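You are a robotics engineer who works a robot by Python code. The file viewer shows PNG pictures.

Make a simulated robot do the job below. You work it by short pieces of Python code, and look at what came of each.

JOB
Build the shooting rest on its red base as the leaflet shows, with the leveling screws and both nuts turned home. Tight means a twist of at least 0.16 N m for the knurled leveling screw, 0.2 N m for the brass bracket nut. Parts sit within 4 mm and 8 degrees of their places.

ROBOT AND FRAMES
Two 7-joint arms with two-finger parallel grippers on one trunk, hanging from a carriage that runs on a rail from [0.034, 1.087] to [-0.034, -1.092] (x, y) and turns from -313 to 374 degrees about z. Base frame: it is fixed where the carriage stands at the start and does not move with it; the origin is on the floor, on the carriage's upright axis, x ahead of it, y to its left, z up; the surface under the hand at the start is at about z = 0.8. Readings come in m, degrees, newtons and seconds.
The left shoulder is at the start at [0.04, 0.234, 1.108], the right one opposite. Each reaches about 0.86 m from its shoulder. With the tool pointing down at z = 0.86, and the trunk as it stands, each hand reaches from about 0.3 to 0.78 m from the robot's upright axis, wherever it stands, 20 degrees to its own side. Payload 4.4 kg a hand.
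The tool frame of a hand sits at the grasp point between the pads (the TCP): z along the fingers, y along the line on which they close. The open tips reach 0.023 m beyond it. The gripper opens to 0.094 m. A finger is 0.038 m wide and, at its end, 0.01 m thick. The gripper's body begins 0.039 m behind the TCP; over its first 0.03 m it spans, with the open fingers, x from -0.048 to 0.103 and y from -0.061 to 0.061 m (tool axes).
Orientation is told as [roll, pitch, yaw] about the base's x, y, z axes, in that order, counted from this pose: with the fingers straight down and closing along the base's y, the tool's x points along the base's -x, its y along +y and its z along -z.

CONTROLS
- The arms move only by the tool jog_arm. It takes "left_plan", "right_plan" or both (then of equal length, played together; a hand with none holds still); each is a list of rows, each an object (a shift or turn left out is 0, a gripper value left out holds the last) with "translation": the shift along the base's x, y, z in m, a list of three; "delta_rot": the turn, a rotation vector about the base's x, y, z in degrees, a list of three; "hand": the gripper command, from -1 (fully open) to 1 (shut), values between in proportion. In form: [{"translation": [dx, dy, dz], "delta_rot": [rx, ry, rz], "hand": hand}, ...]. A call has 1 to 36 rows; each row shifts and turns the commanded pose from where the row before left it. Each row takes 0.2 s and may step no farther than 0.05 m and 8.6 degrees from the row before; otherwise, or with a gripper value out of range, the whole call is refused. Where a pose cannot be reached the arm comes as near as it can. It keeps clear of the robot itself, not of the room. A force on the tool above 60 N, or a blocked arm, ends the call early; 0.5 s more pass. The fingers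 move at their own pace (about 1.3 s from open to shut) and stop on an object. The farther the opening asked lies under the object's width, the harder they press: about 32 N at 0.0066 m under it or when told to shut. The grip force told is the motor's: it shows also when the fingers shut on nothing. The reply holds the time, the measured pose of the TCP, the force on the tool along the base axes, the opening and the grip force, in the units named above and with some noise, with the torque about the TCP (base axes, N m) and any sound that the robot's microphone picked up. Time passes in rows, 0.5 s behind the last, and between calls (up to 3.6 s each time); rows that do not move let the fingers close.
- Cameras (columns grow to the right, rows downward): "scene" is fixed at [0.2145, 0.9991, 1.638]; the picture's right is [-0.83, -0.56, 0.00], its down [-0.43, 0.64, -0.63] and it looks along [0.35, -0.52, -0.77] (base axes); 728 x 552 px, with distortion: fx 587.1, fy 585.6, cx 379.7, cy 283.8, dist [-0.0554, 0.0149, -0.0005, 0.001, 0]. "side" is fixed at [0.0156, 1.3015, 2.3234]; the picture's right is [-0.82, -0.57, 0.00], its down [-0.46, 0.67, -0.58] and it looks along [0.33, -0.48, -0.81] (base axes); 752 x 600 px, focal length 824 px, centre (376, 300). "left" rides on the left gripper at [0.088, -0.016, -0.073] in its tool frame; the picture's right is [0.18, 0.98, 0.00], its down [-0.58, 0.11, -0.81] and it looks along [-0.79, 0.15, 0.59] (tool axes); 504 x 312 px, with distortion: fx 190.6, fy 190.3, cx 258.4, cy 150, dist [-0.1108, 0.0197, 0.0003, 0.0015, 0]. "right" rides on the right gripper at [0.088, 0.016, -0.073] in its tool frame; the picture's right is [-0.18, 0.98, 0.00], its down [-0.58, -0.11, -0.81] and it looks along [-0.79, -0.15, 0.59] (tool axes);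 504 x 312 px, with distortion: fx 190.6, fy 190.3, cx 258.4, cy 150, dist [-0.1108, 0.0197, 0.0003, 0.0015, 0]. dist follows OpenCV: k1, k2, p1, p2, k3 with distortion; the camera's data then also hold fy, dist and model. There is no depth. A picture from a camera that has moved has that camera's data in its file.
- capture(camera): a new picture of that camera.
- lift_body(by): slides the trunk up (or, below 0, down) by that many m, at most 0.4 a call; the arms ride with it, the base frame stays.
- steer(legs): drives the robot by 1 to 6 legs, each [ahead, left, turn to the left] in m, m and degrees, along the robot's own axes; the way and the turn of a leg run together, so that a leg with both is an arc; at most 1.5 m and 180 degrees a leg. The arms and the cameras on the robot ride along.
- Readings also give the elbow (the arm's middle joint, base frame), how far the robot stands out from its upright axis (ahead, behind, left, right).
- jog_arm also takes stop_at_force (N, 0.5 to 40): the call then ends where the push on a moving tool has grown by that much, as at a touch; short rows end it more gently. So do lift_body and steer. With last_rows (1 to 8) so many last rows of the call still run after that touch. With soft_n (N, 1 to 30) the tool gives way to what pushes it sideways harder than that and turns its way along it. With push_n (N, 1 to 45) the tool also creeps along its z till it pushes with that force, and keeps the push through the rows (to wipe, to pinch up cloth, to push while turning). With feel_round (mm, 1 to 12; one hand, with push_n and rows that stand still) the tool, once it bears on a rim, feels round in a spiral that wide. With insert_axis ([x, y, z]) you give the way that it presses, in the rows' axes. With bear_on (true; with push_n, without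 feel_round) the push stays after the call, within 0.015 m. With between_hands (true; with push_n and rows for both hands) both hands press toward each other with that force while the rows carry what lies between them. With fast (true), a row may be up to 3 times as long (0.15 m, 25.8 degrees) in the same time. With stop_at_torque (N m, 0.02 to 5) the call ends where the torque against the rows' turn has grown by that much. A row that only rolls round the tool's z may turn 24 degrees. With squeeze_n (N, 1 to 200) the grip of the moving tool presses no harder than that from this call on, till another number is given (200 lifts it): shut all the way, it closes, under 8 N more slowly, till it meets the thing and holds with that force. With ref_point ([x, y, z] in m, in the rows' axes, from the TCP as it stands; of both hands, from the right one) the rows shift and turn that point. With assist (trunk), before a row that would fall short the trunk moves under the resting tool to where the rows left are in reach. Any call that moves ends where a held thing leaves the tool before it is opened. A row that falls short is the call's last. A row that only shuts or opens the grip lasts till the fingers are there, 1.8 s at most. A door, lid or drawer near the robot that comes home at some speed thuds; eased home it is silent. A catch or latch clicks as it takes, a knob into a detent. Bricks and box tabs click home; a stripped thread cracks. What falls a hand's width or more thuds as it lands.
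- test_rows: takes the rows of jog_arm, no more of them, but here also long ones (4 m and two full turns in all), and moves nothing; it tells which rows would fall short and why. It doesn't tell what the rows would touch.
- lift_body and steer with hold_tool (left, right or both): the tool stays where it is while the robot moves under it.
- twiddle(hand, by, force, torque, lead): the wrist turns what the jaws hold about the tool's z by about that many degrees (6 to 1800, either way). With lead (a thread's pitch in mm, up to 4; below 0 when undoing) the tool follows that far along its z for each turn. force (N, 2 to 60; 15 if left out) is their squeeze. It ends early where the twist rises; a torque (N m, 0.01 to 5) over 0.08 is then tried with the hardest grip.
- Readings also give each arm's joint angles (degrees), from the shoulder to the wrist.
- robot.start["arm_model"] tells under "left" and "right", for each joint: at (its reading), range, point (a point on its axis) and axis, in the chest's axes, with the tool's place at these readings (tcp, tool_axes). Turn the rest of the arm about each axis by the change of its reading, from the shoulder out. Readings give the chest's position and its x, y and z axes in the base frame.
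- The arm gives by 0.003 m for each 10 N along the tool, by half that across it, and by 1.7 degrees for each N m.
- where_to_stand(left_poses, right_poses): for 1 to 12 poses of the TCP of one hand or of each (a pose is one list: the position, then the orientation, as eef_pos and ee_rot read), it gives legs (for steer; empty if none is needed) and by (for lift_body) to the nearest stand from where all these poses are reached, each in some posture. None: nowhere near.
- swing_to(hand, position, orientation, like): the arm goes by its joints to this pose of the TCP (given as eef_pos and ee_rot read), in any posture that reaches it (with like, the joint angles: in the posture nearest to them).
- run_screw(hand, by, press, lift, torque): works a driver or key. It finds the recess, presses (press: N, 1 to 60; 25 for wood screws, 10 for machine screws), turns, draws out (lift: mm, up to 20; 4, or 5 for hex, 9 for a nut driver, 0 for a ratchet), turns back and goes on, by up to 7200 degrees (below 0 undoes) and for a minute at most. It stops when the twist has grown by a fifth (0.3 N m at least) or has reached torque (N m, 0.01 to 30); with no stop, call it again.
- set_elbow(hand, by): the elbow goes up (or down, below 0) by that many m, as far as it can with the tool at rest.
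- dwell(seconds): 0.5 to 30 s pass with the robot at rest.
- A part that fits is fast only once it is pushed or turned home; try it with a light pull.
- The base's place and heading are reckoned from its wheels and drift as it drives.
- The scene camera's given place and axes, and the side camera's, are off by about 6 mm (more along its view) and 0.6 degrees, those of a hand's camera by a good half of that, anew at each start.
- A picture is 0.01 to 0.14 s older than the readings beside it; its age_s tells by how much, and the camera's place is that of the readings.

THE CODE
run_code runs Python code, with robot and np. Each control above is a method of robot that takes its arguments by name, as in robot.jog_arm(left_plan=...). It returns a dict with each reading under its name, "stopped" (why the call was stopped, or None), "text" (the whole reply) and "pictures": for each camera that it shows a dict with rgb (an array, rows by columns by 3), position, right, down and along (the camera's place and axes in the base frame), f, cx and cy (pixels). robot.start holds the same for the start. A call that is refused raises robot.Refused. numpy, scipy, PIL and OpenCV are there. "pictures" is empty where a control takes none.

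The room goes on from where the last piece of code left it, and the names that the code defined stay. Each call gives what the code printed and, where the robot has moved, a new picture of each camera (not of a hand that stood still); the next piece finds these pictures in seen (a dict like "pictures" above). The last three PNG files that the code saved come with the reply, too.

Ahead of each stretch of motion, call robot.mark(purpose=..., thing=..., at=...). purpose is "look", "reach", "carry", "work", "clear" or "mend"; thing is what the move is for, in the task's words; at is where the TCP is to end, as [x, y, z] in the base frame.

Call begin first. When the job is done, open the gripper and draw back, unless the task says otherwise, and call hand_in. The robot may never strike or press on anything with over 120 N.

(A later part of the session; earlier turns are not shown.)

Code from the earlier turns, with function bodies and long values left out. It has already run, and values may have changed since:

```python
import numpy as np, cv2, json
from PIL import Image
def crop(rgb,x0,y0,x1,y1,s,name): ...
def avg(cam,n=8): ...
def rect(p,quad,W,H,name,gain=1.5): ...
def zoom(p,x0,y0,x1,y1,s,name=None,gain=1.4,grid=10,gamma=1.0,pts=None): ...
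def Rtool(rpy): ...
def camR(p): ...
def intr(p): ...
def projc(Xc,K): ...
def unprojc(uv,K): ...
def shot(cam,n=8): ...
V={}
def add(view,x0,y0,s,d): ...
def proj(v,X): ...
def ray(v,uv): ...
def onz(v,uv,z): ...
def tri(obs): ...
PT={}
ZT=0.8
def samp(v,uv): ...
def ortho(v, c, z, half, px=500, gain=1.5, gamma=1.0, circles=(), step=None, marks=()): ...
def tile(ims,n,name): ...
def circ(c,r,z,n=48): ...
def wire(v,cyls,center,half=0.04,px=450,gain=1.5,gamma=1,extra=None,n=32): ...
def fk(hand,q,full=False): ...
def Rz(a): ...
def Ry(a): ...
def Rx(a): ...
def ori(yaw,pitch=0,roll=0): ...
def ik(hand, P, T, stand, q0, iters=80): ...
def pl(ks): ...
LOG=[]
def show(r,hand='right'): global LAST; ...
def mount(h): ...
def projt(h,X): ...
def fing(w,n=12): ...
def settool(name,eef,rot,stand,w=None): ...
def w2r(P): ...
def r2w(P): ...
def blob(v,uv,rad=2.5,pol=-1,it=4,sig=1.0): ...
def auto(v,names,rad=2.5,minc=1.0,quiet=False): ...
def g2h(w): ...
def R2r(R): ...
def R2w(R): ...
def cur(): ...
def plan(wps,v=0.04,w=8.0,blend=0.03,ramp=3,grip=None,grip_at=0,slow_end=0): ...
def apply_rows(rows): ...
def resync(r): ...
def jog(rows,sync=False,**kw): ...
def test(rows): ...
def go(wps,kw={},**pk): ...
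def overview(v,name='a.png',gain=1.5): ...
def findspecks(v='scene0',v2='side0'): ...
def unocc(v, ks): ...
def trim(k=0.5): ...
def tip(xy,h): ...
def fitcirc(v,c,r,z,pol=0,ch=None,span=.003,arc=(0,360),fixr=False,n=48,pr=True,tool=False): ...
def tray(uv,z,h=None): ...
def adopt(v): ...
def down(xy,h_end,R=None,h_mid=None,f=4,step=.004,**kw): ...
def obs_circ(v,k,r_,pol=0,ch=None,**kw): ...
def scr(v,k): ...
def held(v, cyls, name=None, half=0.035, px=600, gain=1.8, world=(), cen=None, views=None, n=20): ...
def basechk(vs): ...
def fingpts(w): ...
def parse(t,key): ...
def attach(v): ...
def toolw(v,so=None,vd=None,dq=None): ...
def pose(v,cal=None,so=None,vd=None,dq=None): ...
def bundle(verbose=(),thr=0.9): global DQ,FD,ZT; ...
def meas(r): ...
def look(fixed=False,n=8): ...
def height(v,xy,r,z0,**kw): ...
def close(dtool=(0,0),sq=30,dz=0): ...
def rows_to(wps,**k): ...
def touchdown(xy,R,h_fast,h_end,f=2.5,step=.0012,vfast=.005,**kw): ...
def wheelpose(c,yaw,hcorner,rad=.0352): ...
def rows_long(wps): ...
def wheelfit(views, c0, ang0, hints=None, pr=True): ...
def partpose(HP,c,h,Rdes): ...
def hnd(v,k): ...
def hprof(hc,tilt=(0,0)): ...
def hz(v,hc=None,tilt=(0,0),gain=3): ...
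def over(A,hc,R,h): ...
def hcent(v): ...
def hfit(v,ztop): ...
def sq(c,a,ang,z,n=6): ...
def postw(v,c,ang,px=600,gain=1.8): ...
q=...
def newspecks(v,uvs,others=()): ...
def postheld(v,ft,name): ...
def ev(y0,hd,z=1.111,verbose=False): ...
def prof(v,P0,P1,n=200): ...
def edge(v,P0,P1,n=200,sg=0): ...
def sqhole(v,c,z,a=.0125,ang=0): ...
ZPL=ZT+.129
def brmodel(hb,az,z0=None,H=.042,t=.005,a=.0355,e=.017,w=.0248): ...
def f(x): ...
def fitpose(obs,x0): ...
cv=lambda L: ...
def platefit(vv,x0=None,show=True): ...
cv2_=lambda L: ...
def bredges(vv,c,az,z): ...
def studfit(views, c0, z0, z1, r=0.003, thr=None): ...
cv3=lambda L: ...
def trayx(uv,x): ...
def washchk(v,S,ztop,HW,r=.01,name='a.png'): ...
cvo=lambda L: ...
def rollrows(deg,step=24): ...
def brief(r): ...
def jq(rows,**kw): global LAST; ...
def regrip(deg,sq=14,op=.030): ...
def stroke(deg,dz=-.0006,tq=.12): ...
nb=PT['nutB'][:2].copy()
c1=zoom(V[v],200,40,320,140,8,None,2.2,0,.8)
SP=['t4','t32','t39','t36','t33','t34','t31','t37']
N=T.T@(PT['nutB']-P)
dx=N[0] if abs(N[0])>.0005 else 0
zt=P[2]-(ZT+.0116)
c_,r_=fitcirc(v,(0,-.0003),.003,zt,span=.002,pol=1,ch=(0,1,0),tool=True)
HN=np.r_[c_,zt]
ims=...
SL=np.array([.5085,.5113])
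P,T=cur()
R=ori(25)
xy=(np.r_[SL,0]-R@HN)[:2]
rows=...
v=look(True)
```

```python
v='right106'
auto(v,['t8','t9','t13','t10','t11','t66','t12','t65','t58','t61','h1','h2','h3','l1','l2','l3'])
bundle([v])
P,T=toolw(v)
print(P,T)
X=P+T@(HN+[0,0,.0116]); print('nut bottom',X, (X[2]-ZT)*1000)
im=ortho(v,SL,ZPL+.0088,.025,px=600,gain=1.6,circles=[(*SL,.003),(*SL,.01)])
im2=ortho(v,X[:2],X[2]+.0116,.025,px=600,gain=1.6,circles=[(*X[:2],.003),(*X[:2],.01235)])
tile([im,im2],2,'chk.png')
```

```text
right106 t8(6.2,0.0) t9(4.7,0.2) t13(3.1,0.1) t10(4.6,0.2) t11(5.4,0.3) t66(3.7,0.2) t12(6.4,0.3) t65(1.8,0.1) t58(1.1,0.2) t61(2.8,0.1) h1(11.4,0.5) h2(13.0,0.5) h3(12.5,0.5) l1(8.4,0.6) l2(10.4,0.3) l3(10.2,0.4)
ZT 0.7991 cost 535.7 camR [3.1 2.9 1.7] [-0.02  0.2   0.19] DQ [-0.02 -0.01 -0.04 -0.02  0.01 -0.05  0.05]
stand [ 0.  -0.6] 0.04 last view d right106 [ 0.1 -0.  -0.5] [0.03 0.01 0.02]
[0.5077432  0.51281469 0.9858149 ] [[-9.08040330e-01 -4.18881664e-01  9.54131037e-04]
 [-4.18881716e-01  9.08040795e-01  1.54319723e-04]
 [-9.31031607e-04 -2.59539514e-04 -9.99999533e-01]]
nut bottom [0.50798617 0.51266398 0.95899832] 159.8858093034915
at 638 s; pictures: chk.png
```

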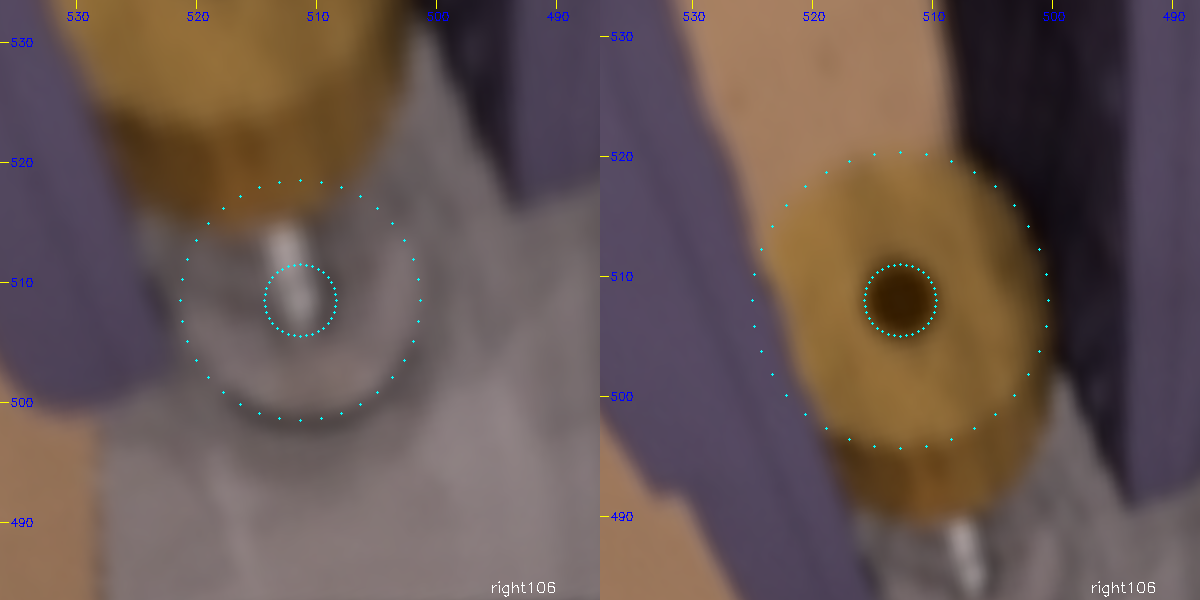

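```python
adopt(v)
d=np.r_[SL-X[:2],0]; print(d)
dr=w2r(P+d)-w2r(P)
robot.mark(purpose='carry',thing='brass bracket nut',at=list(w2r(tip(SL,.1465))))
rows=[{'translation':[dr[0],dr[1],-.004]},{'translation':[0,0,-.003]}]+[{'translation':[0,0,-.0012]}]*14
r=jog(rows,stop_at_force=2.5)
print(r['text'][:700])
```

```text
[ 0.00051383 -0.00136398  0.        ]
time_s: 641.7 | eef_pos: [0.5083, 0.5114, 0.9687] | ee_rot: [0.0, -0.1, 24.7] | contact_force: [0.0, -0.5, -0.2] | moment: [0.02, -0.01, 0.0] | gripper_width: 0.0223 | finger_force: 18.1 | joint angles: [80.5, 52.8, -75.9, 121.8, -91.6, 98.4, -113.7] | right joints allow a turn about the tool's z of: [280.0, -50.0] | robot x, y, heading: [0.0159, 0.5496, 23.0] | chest position: [0.0176, 0.5505, 1.1174] | stopped in row 14 (right hand): the force on the tool changed by as much as was asked; the commanded pose now lies on the row's line, as far along as the tool got
STOPPED: stopped in row 14 (right hand): the force on the tool changed by as much as was asked; the commanded pose now lies on the row's line, as far along as the tool got
   meas-cmd mm [ 0.  -0.2  6.3] deg [ 0.04  0.02 -0.07] world [0.5083 0.5113 0.9683] tip h 146.2
time_s: 641.7
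left_eef_pos: [0.1696, 1.0178, 1.0904]
left_ee_rot: [0.0, 0.0, 23.0]
left_contact_force: [-0.7, 0.1, -0.1]
left_moment: [0.03, 0.0, -0.01]
left_gripper_width: 0.094
left_finger_force: 0.1
left_joint angles: [-2.4, 108.8, 19.0, 132.8, 114.8, -88.8, 46.1]
left_elbow: [-0.1377, 1.1192, 1.2454]
right_eef_pos: [0.5083, 0.5114, 0.9687]
right_ee_rot: [0.0, -0.1, 24.7]
right_contact_force: [0.0, -0.5, -0.2]
right_moment: [0.02, -0.01, 0.0]
right_gripper_width: 0.0223
right_finger_force: 18.1
right_joint angles: [80.5, 52.8, -75.9, 121.8, -91.6, 98.4, -113.7]
right_elbow: [0.4814, 0.1886, 1.0854]
right joints allow a turn about the tool's z of: [280.0, -50.0]
trunk travel left (down, up
at 642 s; pictures: scene, right, side
```

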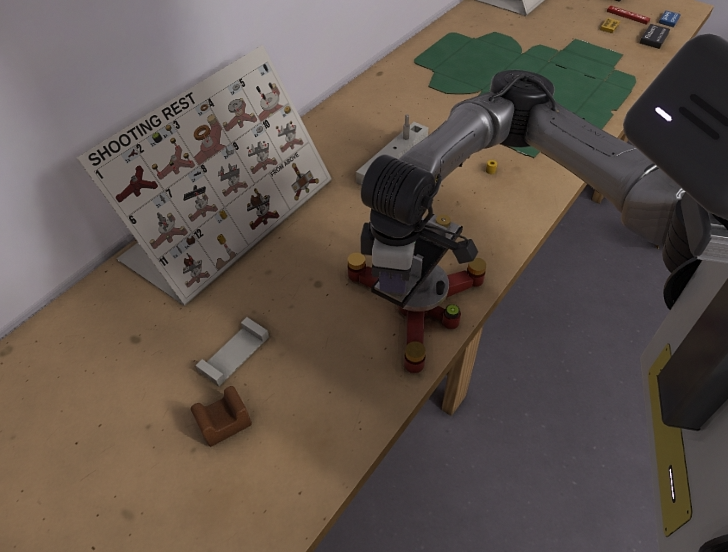

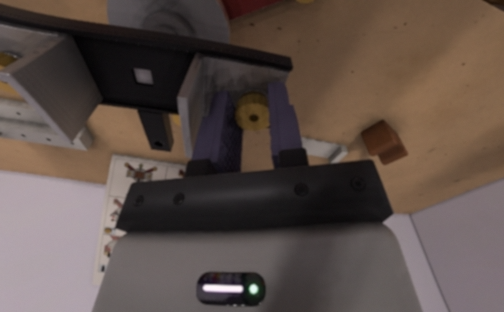

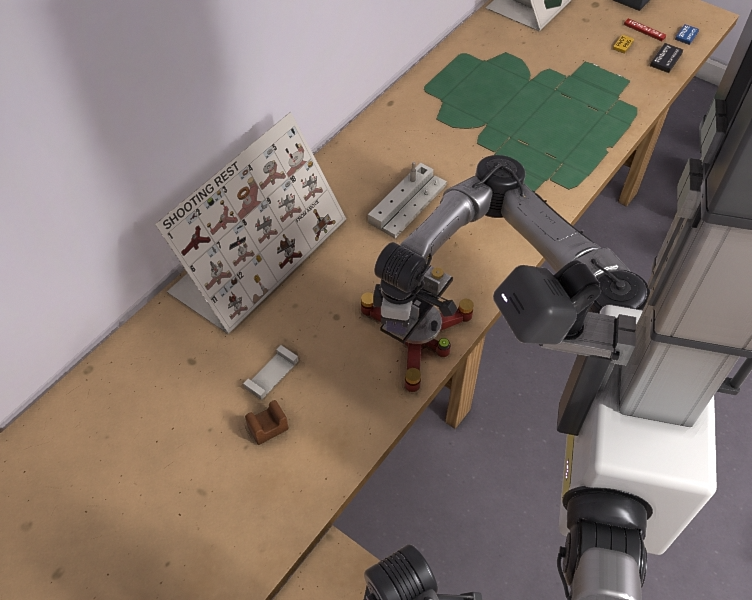

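```python
robot.mark(purpose='work',thing='brass bracket nut',at=list(w2r(tip((.5091,.511),.142))))
P,T=cur(); print(P)
dr=w2r(np.r_[.5091,.5110,P[2]])-w2r(P); print(dr)
r=jq([{'translation':[dr[0],dr[1],-.0008]}]+rollrows(-230),stop_at_torque=.15,squeeze_n=14)
TOT=230
```

```text
[0.50828849 0.51126234 0.96827396]
[ 0.00081132 -0.00026294  0.        ]
t 644.3 [0.5086 0.5113] h 145.0 F [-0.1, 0.5, 0.2] M [0.01, -0.02, 0.03] w 0.0226 13.4 J7 115.6 el 1.077
at 644 s; pictures: scene, right, side
```

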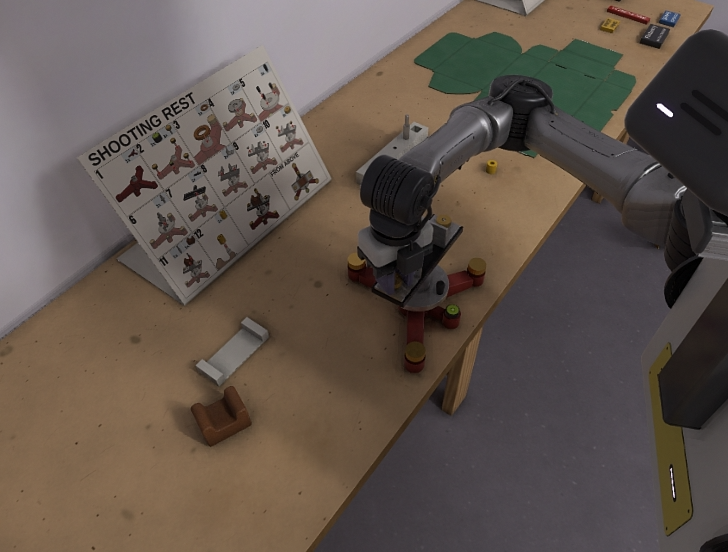

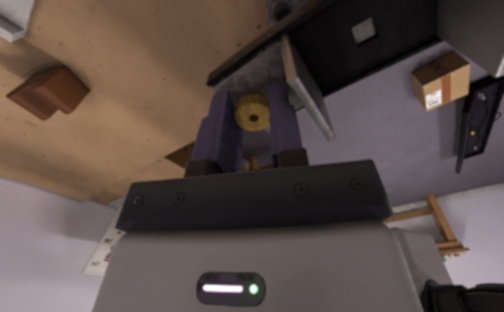

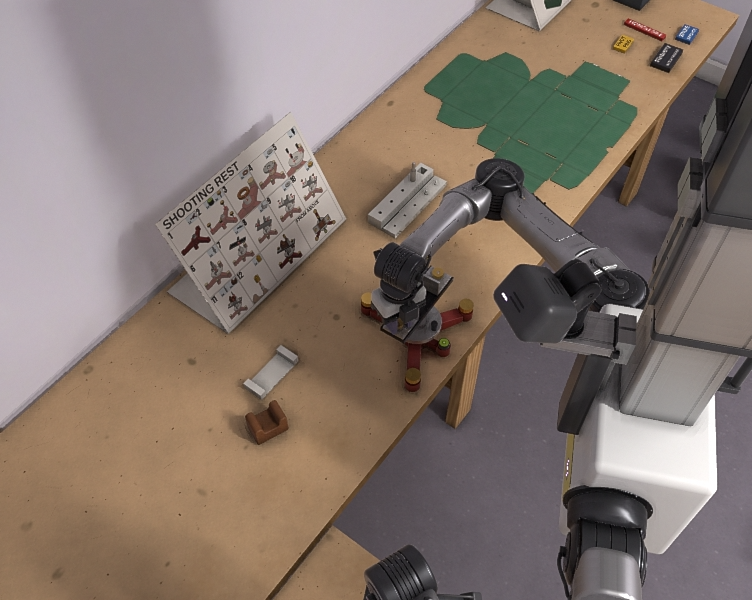

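```python
r=regrip(236)
if not r['stopped']:
    r=stroke(240); TOT+=240
for i in range(2):
    if r['stopped']: break
    r=regrip(240)
    if r['stopped']: break
    r=stroke(240); TOT+=240
print(TOT)
```

```text
t 647.2 [0.5089 0.5109] h 144.9 F [-0.3, -0.3, 0.7] M [0.0, -0.02, 0.0] w 0.0295 0.1 J7 -120.3 el 1.079  
t 648.1 [0.5088 0.5112] h 144.8 F [-0.5, 0.5, 0.1] M [-0.04, -0.01, -0.02] w 0.0239 12.2 J7 -120.3 el 1.079  
t 650.8 [0.5097 0.5125] h 144.0 F [-0.2, 0.0, 0.3] M [0.03, -0.02, 0.03] w 0.0227 12.3 J7 119.9 el 1.075  
t 654.0 [0.5095 0.5121] h 143.7 F [0.9, 0.4, -0.7] M [-0.02, 0.01, -0.01] w 0.0301 0.1 J7 -120.3 el 1.077  
t 654.8 [0.5094 0.5122] h 143.7 F [0.2, -0.1, -0.7] M [-0.03, -0.02, 0.0] w 0.0242 11.6 J7 -120.1 el 1.079  
t 657.6 [0.5072 0.511 ] h 142.8 F [0.2, 1.0, -0.1] M [0.0, 0.08, -0.01] w 0.0226 12.2 J7 120.0 el 1.071  
t 660.5 [0.5072 0.511 ] h 143.0 F [0.9, -0.9, 0.3] M [-0.01, 0.02, -0.01] w 0.0297 0.1 J7 -120.4 el 1.08  
t 661.5 [0.5071 0.5108] h 143.2 F [0.0, -0.8, -1.2] M [0.0, -0.01, 0.0] w 0.0241 11.4 J7 -120.3 el 1.08  
t 664.3 [0.5073 0.5109] h 142.6 F [0.4, 0.6, -0.6] M [0.03, 0.04, -0.03] w 0.0241 12.2 J7 120.0 el 1.067  
950
at 664 s; pictures: scene, right, side
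```

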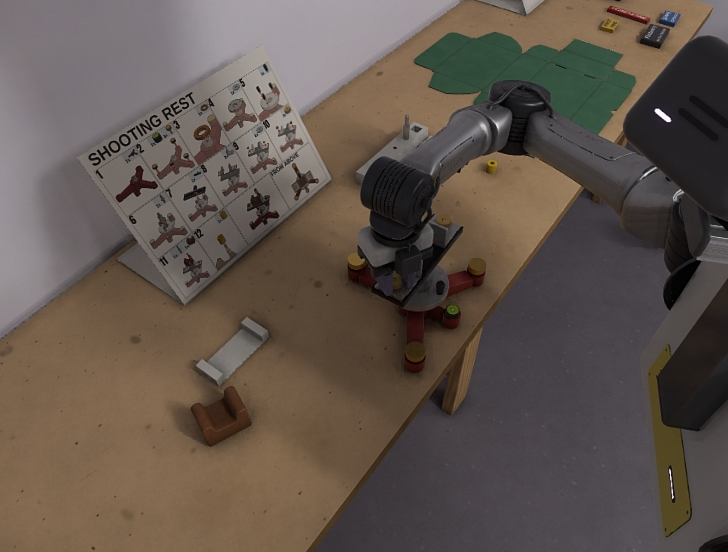

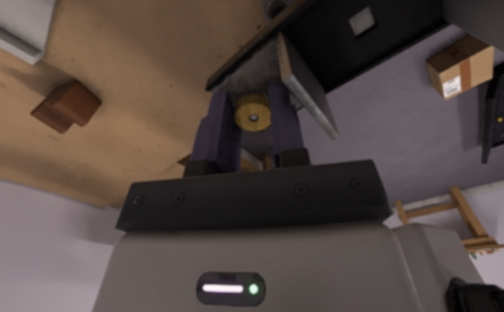

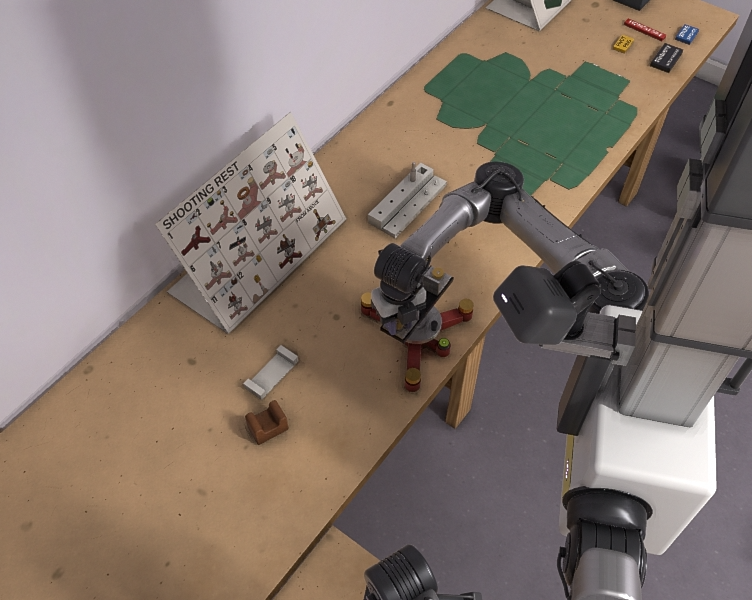

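```python
for i in range(2):
    r=regrip(240)
    if r['stopped']: break
    j0=r['right_joint angles'][6] if 'right_joint angles' in r else None
    r=stroke(240); TOT+=240
    if r['stopped']: break
print(TOT, r['stopped'])
```

```text
t 667.2 [0.5093 0.5089] h 143.5 F [0.1, -0.3, -0.8] M [-0.02, -0.03, -0.03] w 0.03 0.1 J7 -120.4 el 1.077  
t 668.0 [0.5092 0.5113] h 143.4 F [0.0, 0.5, -0.1] M [0.11, 0.06, -0.01] w 0.0239 12.1 J7 -120.3 el 1.076  
t 670.7 [0.5095 0.5113] h 143.1 F [0.2, 0.2, 1.2] M [-0.05, 0.02, 0.02] w 0.0238 11.3 J7 120.0 el 1.066  
t 674.2 [0.5098 0.5121] h 142.1 F [0.0, -0.2, 0.5] M [0.01, 0.0, 0.0] w 0.0299 0.1 J7 -120.2 el 1.073  
t 675.1 [0.5098 0.5121] h 142.0 F [0.6, 0.9, -0.2] M [-0.05, 0.0, 0.0] w 0.0227 12.0 J7 -120.2 el 1.073  
t 678.3 [0.5085 0.5103] h 142.2 F [-1.7, 0.4, 0.3] M [0.01, 0.05, -0.09] w 0.0228 12.1 J7 116.3 el 1.065 stopped in row 11 (right hand): the torque grew by the amount asked; the commanded pose is now the measured one 
1430 stopped in row 11 (right hand): the torque grew by the amount asked; the commanded pose is now the measured one
at 678 s; pictures: scene, right, side
```

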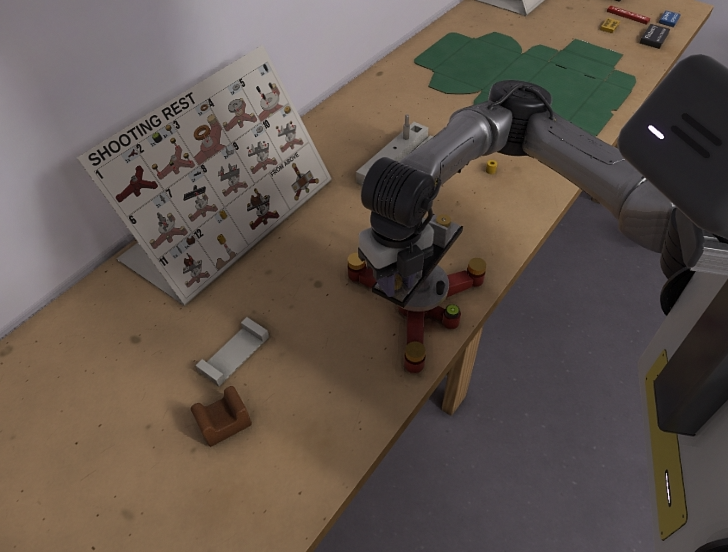

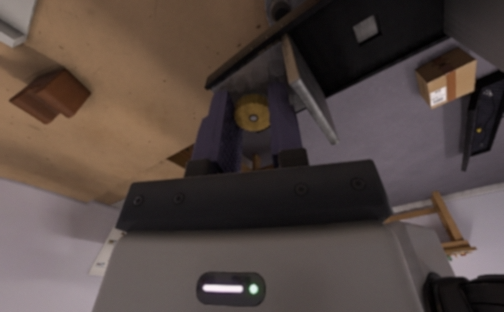

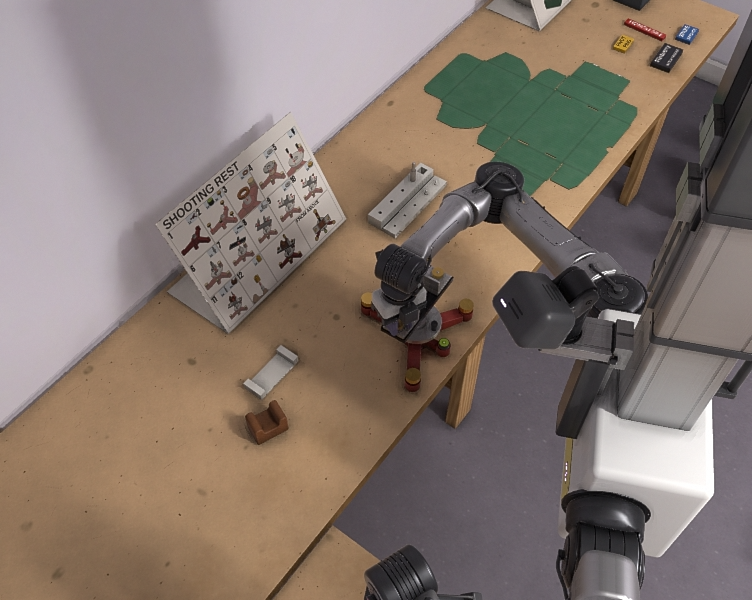

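```python
import re
print(LAST['text'][700:1500])
P,T=cur(); dr=w2r(np.r_[.5091,.5110,P[2]])-w2r(P); print(P,dr)
rows=[{'hand':g2h(.030)}]+rollrows(168)
rows[2]['translation']=[dr[0],dr[1],0]
r=jq(rows,stop_at_torque=.12)
if not r['stopped']:
    r=jq([{'hand':1.0}]+[{'delta_rot':[0,0,-5]}]*16+[{}]*2,squeeze_n=200,stop_at_torque=.2)
    print(r['text'][-900:])
```

```text
up): [-0.322, 0.448]
robot x, y, heading: [0.0159, 0.5497, 23.0]
stands out: [0.506, 0.094, 0.665, 0.587]
chest position: [0.0174, 0.5494, 1.1049]
chest axes: [[0.9214, 0.3887, -0.0001], [-0.3887, 0.9214, 0.0002], [0.0002, -0.0001, 1.0]]
stopped in row 11 (right hand): the torque grew by the amount asked; the commanded pose is now the measured one
[0.50849101 0.51027392 0.96427619] [0.00060952 0.00072564 0.        ]
t 680.6 [0.51   0.5121] h 143.0 F [0.4, -0.2, -0.5] M [0.01, 0.02, 0.03] w 0.0299 0.1 J7 -51.8 el 1.065  
t 685.5 [0.5103 0.5111] h 141.0 F [0.0, 0.8, -1.1] M [0.01, 0.06, -0.05] w 0.0235 32.2 J7 -6.3 el 1.065 stopped in row 11 (right hand): the torque grew by the amount asked; the commanded pose is now the measured one 
[0.02, 0.0, -0.01]
left_gripper_width: 0.094
left_finger_force: 0.0
left_joint angles: [-1.7, 109.6, 19.9, 131.9, 116.5, -89.7, 45.6]
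left_elbow: [-0.1411, 1.1161, 1.2403]
right_eef_pos: [0.5103, 0.5112, 0.9635]
right_ee_rot: [0.2, -0.4, -82.7]
right_contact_force: [0.0, 0.8, -1.1]
right_moment: [0.01, 0.06, -0.05]
right_gripper_width: 0.0235
right_finger_force: 32.2
right_joint angles: [79.2, 52.1, -73.0, 121.4, -91.5, 100.9, -6.3]
right_elbow: [0.4861, 0.1933, 1.0653]
right joints allow a turn about the tool's z of: [180.0, -160.0]
trunk travel left (down, up): [-0.322, 0.448]
robot x, y, heading: [0.0159, 0.5497, 23.0]
stands out: [0.502, 0.094, 0.665, 0.585]
chest position: [0.0183, 0.5508, 1.1052]
chest axes: [[0.9214, 0.3887, 0.0], [-0.3887, 0.9214, 0.0], [0.0, 0.0, 1.0]]
stopped in row 11 (right hand): the torque grew by the amount asked; the commanded pose is now the measured one
at 685 s; pictures: scene, right, side
```

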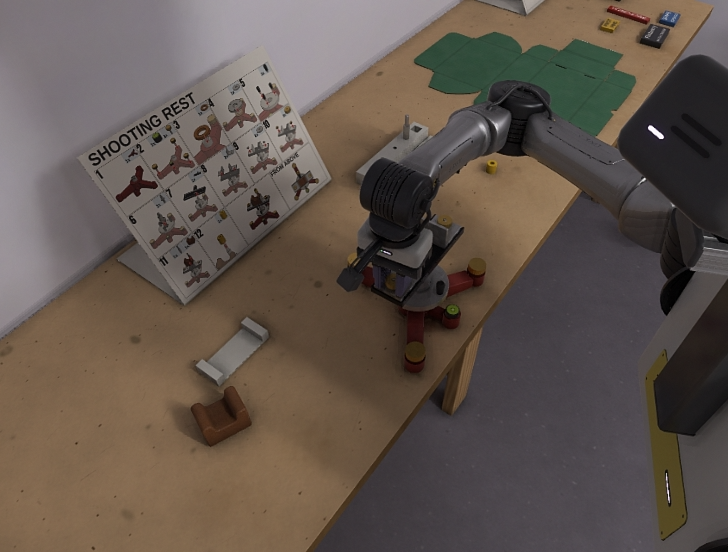

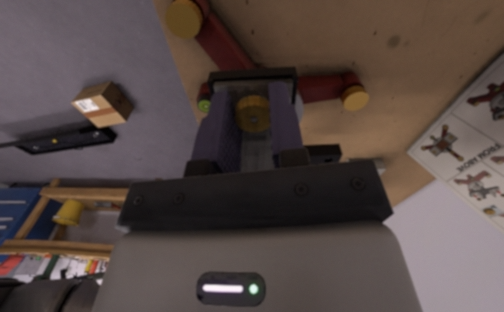

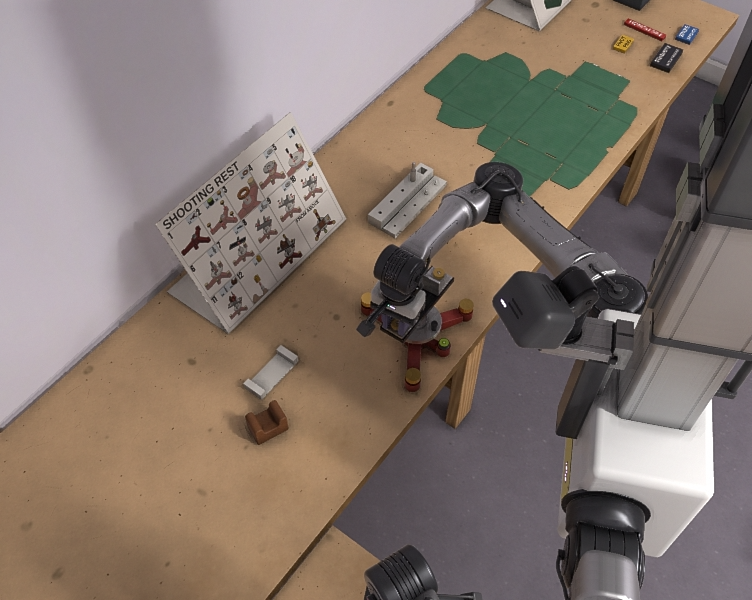

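```python
r=jq([{'delta_rot':[0,0,-4]}]*5+[{}]*3,stop_at_torque=.38)
print(re.findall(r'[^\n]*mean[^\n]*',r['text']))
```

```text
t 687.9 [0.5108 0.5112] h 141.0 F [2.3, -0.4, 0.6] M [0.05, -0.04, 0.12] w 0.0235 32.3 J7 13.5 el 1.065  
['left_mean force: [-0.04, -0.1, 0.06]', 'right_mean force: [2.88, -0.63, -0.09]']
at 688 s; pictures: scene, right, side
```

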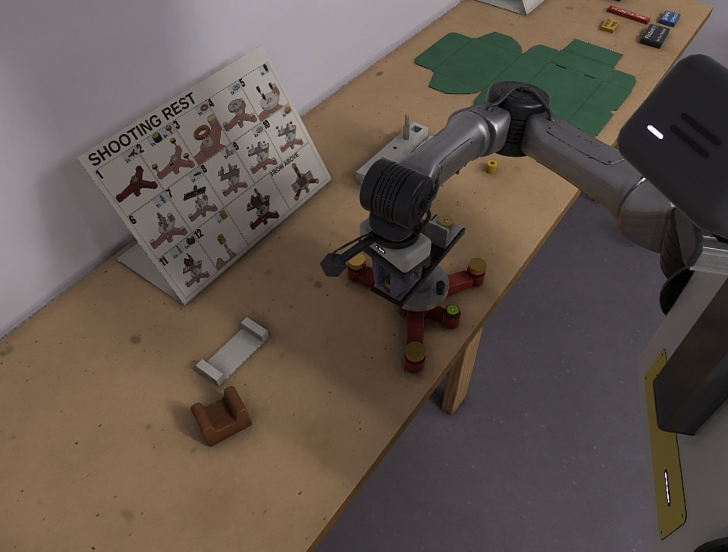

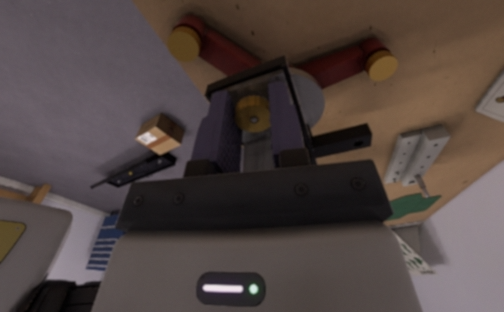

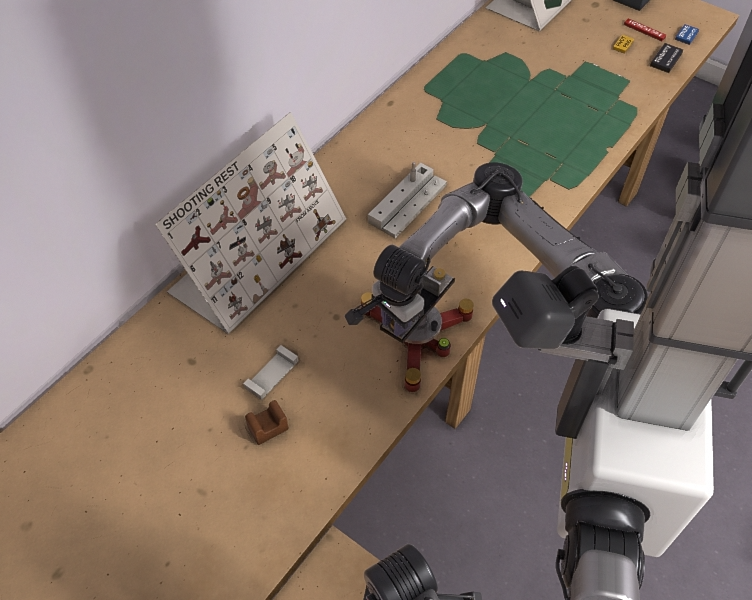

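```python
for t in LOG[-48:]:
    g=lambda k:(re.findall(k+r': ([^\n]*)',t) or [''])[0]
    print(g('time_s'),g('right_eef_pos'),g('right_contact_force'),g('right_moment'),g('right_gripper_width'),g('right_finger_force'),g('right_joint angles').split(',')[-1],g('right_mean force'),'STOP' if 'stopped' in t else '')
```

```text
578.8 [0.5103, 0.3559, 0.9677] [-0.7, 0.5, -0.1] [0.02, -0.01, 0.03] 0.0239 13.2  117.6]  
581.7 [0.5111, 0.3538, 0.9654] [0.4, 0.6, -0.9] [0.01, 0.02, 0.0] 0.0301 0.0  -122.5]  
583.1 [0.5106, 0.3539, 0.9653] [1.3, 1.7, 0.5] [-0.01, -0.01, 0.0] 0.0227 12.9  -122.4] [0.24, 0.16, 0.11] 
585.7 [0.5115, 0.3551, 0.967] [0.9, 0.8, 0.1] [0.0, 0.03, 0.04] 0.0227 12.4  117.4]  
588.6 [0.5105, 0.3549, 0.9665] [0.2, -1.1, 0.4] [-0.04, -0.03, 0.0] 0.03 0.1  -122.5]  
589.5 [0.5104, 0.3548, 0.9665] [-0.2, 0.3, -0.1] [0.01, -0.03, 0.0] 0.0239 11.5  -122.5] [0.0, 0.06, -0.05] 
592.3 [0.5105, 0.3544, 0.9666] [-0.3, -0.4, 0.7] [0.03, -0.04, -0.02] 0.0228 12.2  117.4]  
595.4 [0.5105, 0.3545, 0.9667] [0.0, 0.5, -0.1] [-0.02, -0.01, 0.01] 0.0296 0.0  -122.5]  
596.4 [0.5106, 0.3543, 0.9665] [-0.4, 0.3, 0.2] [0.0, 0.0, -0.01] 0.0243 12.0  -122.5] [0.07, -0.08, 0.38] 
599.1 [0.5104, 0.3545, 0.9664] [-0.8, 1.1, -0.3] [-0.06, -0.01, 0.0] 0.0239 11.4  117.9]  
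602.2 [0.5106, 0.3544, 0.9662] [-0.3, 1.4, -0.4] [-0.03, 0.0, 0.02] 0.0344 0.1  -122.5]  
603.2 [0.5106, 0.3544, 0.9662] [0.3, -0.2, 1.1] [-0.02, 0.0, 0.02] 0.0242 12.0  -122.6] [0.13, 0.05, -0.01] 
605.9 [0.5109, 0.3548, 0.9653] [0.4, -0.1, 0.0] [-0.01, 0.01, 0.03] 0.0241 11.6  117.8]  
609.0 [0.5112, 0.3536, 0.9648] [0.1, 0.0, 0.2] [-0.04, 0.02, 0.03] 0.0303 0.0  -122.8]  
609.9 [0.5112, 0.3537, 0.9648] [0.3, 0.3, -0.2] [-0.02, 0.0, 0.0] 0.0226 11.5  -122.3] [-0.17, 0.04, 0.06] 
612.7 [0.5115, 0.3553, 0.9655] [-2.6, -0.3, 0.6] [0.0, 0.07, 0.13] 0.0227 11.4  117.3]  
615.9 [0.5119, 0.355, 0.9652] [-0.2, 0.1, 0.3] [0.01, 0.04, 0.0] 0.03 0.0  -122.9]  
616.8 [0.5119, 0.3553, 0.9652] [-0.8, 0.5, -0.3] [0.05, -0.04, -0.02] 0.0242 11.1  -122.4] [-0.08, 0.44, 0.18] 
618.0 [0.5114, 0.3552, 0.964] [1.8, 0.3, 0.6] [0.01, -0.05, -0.08] 0.0227 11.6  -91.2]  STOP
619.6 [0.5091, 0.3562, 0.9634] [-2.4, -1.5, 0.4] [-0.07, 0.12, 0.16] 0.0224 30.7  -76.6]  
620.9 [0.5105, 0.3546, 0.9639] [-1.8, -1.4, 0.9] [-0.09, 0.04, 0.18] 0.0224 30.8  -61.7]  
624.0 [0.5108, 0.3546, 0.9642] [-3.6, -1.9, 1.0] [-0.09, 0.11, 0.24] 0.0224 30.4  -22.0]  
627.4 [0.5126, 0.354, 0.9639] [0.2, -1.0, -0.1] [-0.06, -0.04, 0.01] 0.0225 31.2  6.0]  STOP
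628.7 [0.513, 0.3537, 0.989] [0.4, -0.5, -0.4] [0.0, 0.0, 0.01] 0.0304 0.1  6.5]  
631.8 [0.7969, 0.3537, 0.843] [0.6, -1.1, 0.7] [-0.03, 0.02, -0.02] 0.0375 0.0  -64.9]  
632.7 [0.7982, 0.3528, 0.8265] [-0.1, -0.1, -0.1] [0.0, -0.03, 0.03] 0.0375 0.1  -65.8]  
634.0 [0.7991, 0.3527, 0.8276] [-0.2, 0.4, -0.4] [0.02, 0.0, 0.0] 0.0225 18.2  -65.9]  
638.4 [0.508, 0.513, 0.9859] [-0.4, -0.4, -0.1] [0.0, 0.0, 0.04] 0.0223 17.0  -113.1]  
641.7 [0.5083, 0.5114, 0.9687] [0.0, -0.5, -0.2] [0.02, -0.01, 0.0] 0.0223 18.1  -113.7]  STOP
644.3 [0.5086, 0.5114, 0.9675] [-0.1, 0.5, 0.2] [0.01, -0.02, 0.03] 0.0226 13.4  115.6]  
647.2 [0.5089, 0.511, 0.9674] [-0.3, -0.3, 0.7] [0.0, -0.02, 0.0] 0.0295 0.1  -120.3]  
648.1 [0.5088, 0.5113, 0.9673] [-0.5, 0.5, 0.1] [-0.04, -0.01, -0.02] 0.0239 12.2  -120.3] [0.01, 0.38, 0.38] 
650.8 [0.5097, 0.5126, 0.9665] [-0.2, 0.0, 0.3] [0.03, -0.02, 0.03] 0.0227 12.3  119.9]  
654.0 [0.5095, 0.5122, 0.9662] [0.9, 0.4, -0.7] [-0.02, 0.01, -0.01] 0.0301 0.1  -120.3]  
654.8 [0.5094, 0.5123, 0.9662] [0.2, -0.1, -0.7] [-0.03, -0.02, 0.0] 0.0242 11.6  -120.1] [-0.11, 0.02, -0.07] 
657.6 [0.5072, 0.5111, 0.9653] [0.2, 1.0, -0.1] [0.0, 0.08, -0.01] 0.0226 12.2  120.0]  
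660.5 [0.5072, 0.5111, 0.9655] [0.9, -0.9, 0.3] [-0.01, 0.02, -0.01] 0.0297 0.1  -120.4]  
661.5 [0.5071, 0.5109, 0.9657] [0.0, -0.8, -1.2] [0.0, -0.01, 0.0] 0.0241 11.4  -120.3] [-0.15, -0.17, 0.01] 
664.3 [0.5073, 0.511, 0.9651] [0.4, 0.6, -0.6] [0.03, 0.04, -0.03] 0.0241 12.2  120.0]  
667.2 [0.5093, 0.509, 0.966] [0.1, -0.3, -0.8] [-0.02, -0.03, -0.03] 0.03 0.1  -120.4]  
668.0 [0.5092, 0.5114, 0.9659] [0.0, 0.5, -0.1] [0.11, 0.06, -0.01] 0.0239 12.1  -120.3] [-0.27, 0.47, 0.07] 
670.7 [0.5095, 0.5114, 0.9656] [0.2, 0.2, 1.2] [-0.05, 0.02, 0.02] 0.0238 11.3  120.0]  
674.2 [0.5098, 0.5122, 0.9646] [0.0, -0.2, 0.5] [0.01, 0.0, 0.0] 0.0299 0.1  -120.2]  
675.1 [0.5098, 0.5122, 0.9645] [0.6, 0.9, -0.2] [-0.05, 0.0, 0.0] 0.0227 12.0  -120.2] [-0.06, 0.02, 0.32] 
678.3 [0.5085, 0.5104, 0.9647] [-1.7, 0.4, 0.3] [0.01, 0.05, -0.09] 0.0228 12.1  116.3]  STOP
680.6 [0.51, 0.5122, 0.9655] [0.4, -0.2, -0.5] [0.01, 0.02, 0.03] 0.0299 0.1  -51.8]  
685.5 [0.5103, 0.5112, 0.9635] [0.0, 0.8, -1.1] [0.01, 0.06, -0.05] 0.0235 32.2  -6.3]  STOP
687.9 [0.5108, 0.5113, 0.9635] [2.3, -0.4, 0.6] [0.05, -0.04, 0.12] 0.0235 32.3  13.5] [2.88, -0.63, -0.09]
at 688 s; pictures: none, as the robot has not moved
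```

```python
r=jq([{'delta_rot':[0,0,-5]}]*9+[{}]*3,stop_at_torque=.22)
print(re.findall(r'right_mean[^\n]*',r['text']))
```

```text
t 692.8 [0.5121 0.511 ] h 142.3 F [2.5, -1.0, 0.8] M [-0.12, -0.03, 0.16] w 0.0236 31.5 J7 58.2 el 1.065  
['right_mean force: [3.04, -0.84, -0.6]']
at 693 s; pictures: scene, right, side
```

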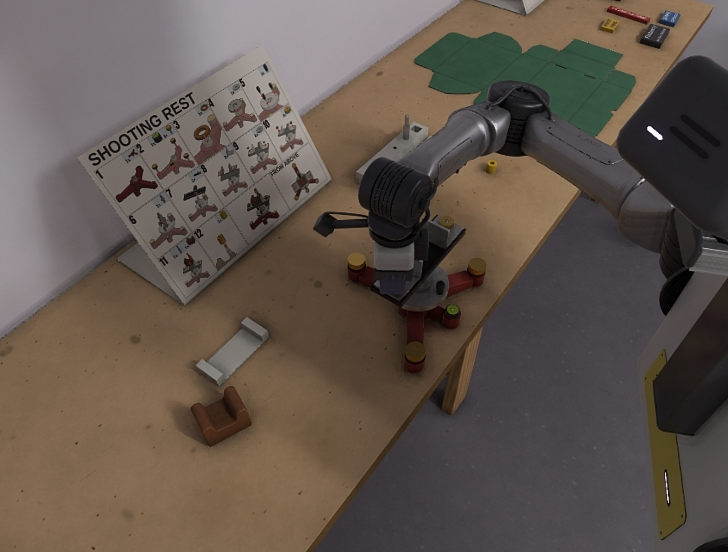

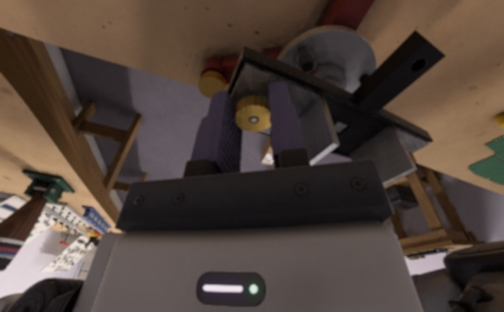

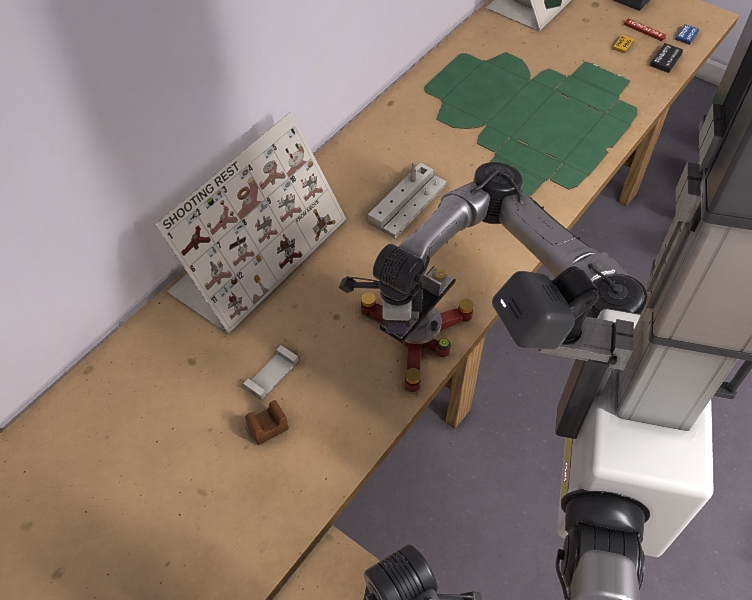

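```python
r=jq([{'delta_rot':[0,0,-5]}]*10+[{}]*3,stop_at_torque=.2)
print(re.findall(r'right_mean[^\n]*',r['text']))
```

```text
t 696.0 [0.5113 0.5119] h 141.8 F [-1.1, 0.5, 0.0] M [-0.01, 0.09, -0.05] w 0.0222 31.8 J7 105.6 el 1.06 stopped in row 10 (right hand): the torque grew by the amount asked; the commanded pose is now the measured one 
[]
at 696 s; pictures: scene, right, side
```

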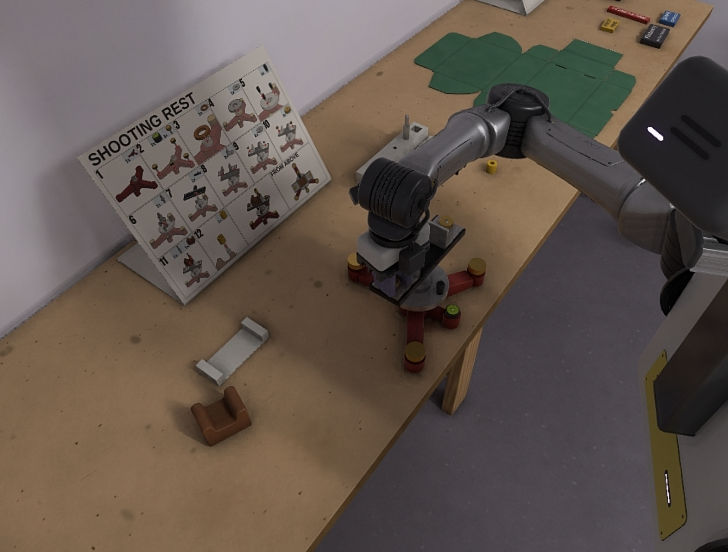

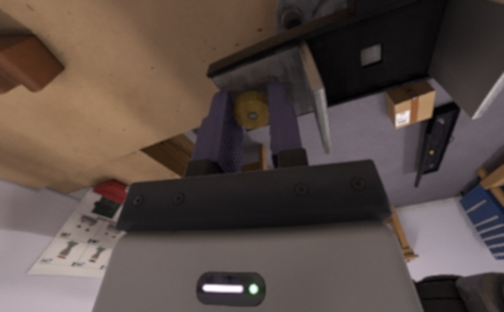

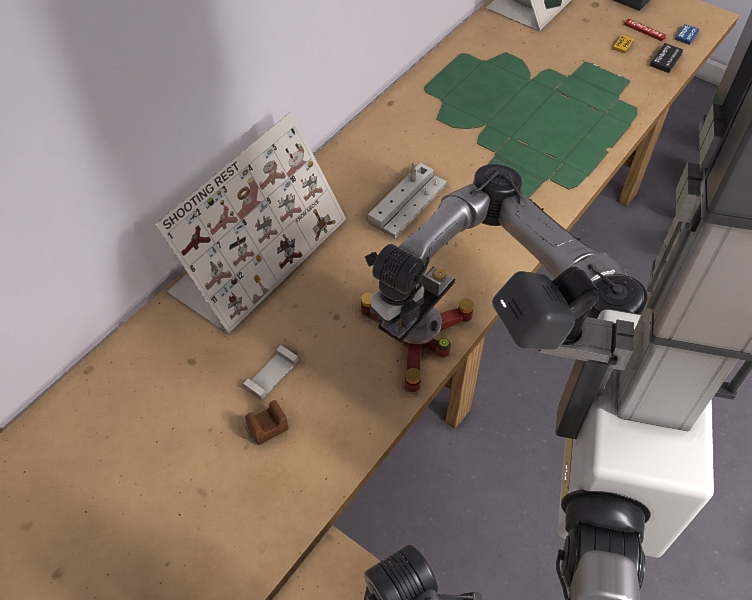

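```python
r=jq([{'delta_rot':[0,0,-3]}]*5+[{}]*3,stop_at_torque=.5)
print(re.findall(r'right_mean[^\n]*',r['text']))
```

```text
t 698.6 [0.5116 0.5122] h 142.1 F [2.3, -0.4, 0.3] M [-0.03, 0.01, 0.22] w 0.0223 32.3 J7 119.9 el 1.063  
['right_mean force: [2.91, -0.35, 0.28]']
at 699 s; pictures: scene, right, side
```

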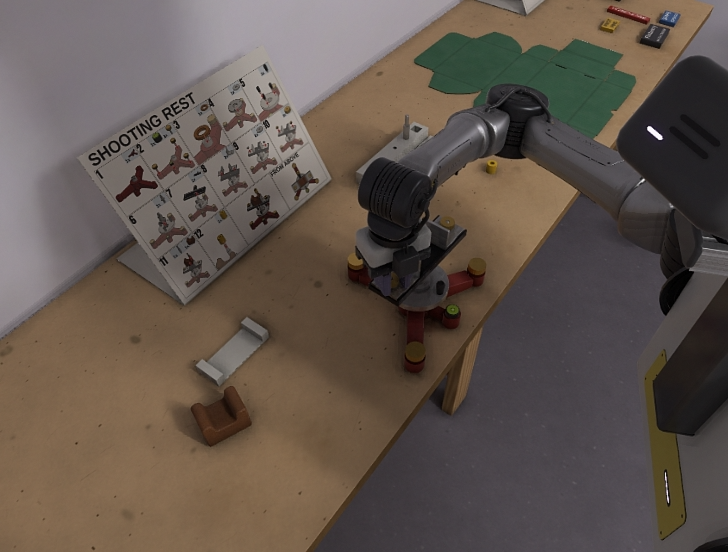

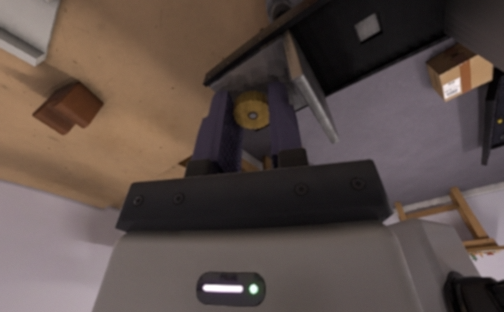

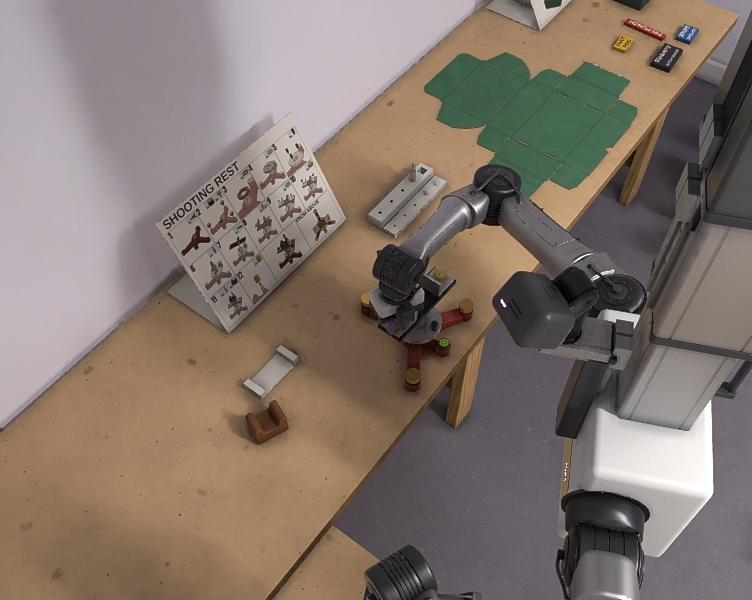

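```python
ms=[]
for i in range(10):
    q=robot.capture(camera='right')
    ms.append(list(q['right_moment'])+list(q['right_contact_force']))
ms=np.array(ms); print(ms.mean(0).round(3),ms.std(0).round(3)); print(ms[:,2])
```

```text
Traceback (most recent call last):
  File "code183", line 4, in <module>
    ms.append(list(q['right_moment'])+list(q['right_contact_force']))
                   ~^^^^^^^^^^^^^^^^
KeyError: 'right_moment'
at 699 s; pictures: none, as the robot has not moved
```

```python
print(q.keys()); print(q['text'][:600]); print(LAST.keys())
ms=[]
for i in range(5):
    q=robot.dwell(seconds=.5)
    ms.append(list(q['right_moment'])+list(q['right_contact_force']))
ms=np.array(ms); print(ms.mean(0).round(3),ms.std(0).round(3)); print(ms[:,2])
```

```text
dict_keys(['stopped', 'text', 'taken', 'pictures'])
taken
dict_keys(['stopped', 'text', 'time_s', 'left_eef_pos', 'left_ee_rot', 'left_contact_force', 'left_mean force', 'left_moment', 'left_gripper_width', 'left_finger_force', 'left_joint angles', 'left_elbow', 'right_eef_pos', 'right_ee_rot', 'right_contact_force', 'right_mean force', 'right_moment', 'right_gripper_width', 'right_finger_force', 'right_joint angles', 'right_elbow', "right joints allow a turn about the tool's z of", 'trunk travel left (down, up)', 'robot x, y, heading', 'stands out', 'chest position', 'chest axes', 'pictures'])
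[0.016 0.014 0.146 1.94  0.66  0.26 ] [0.029 0.021 0.031 0.287 0.806 0.326]
[0.2  0.16 0.12 0.13 0.12]
at 701 s; pictures: scene, side
```

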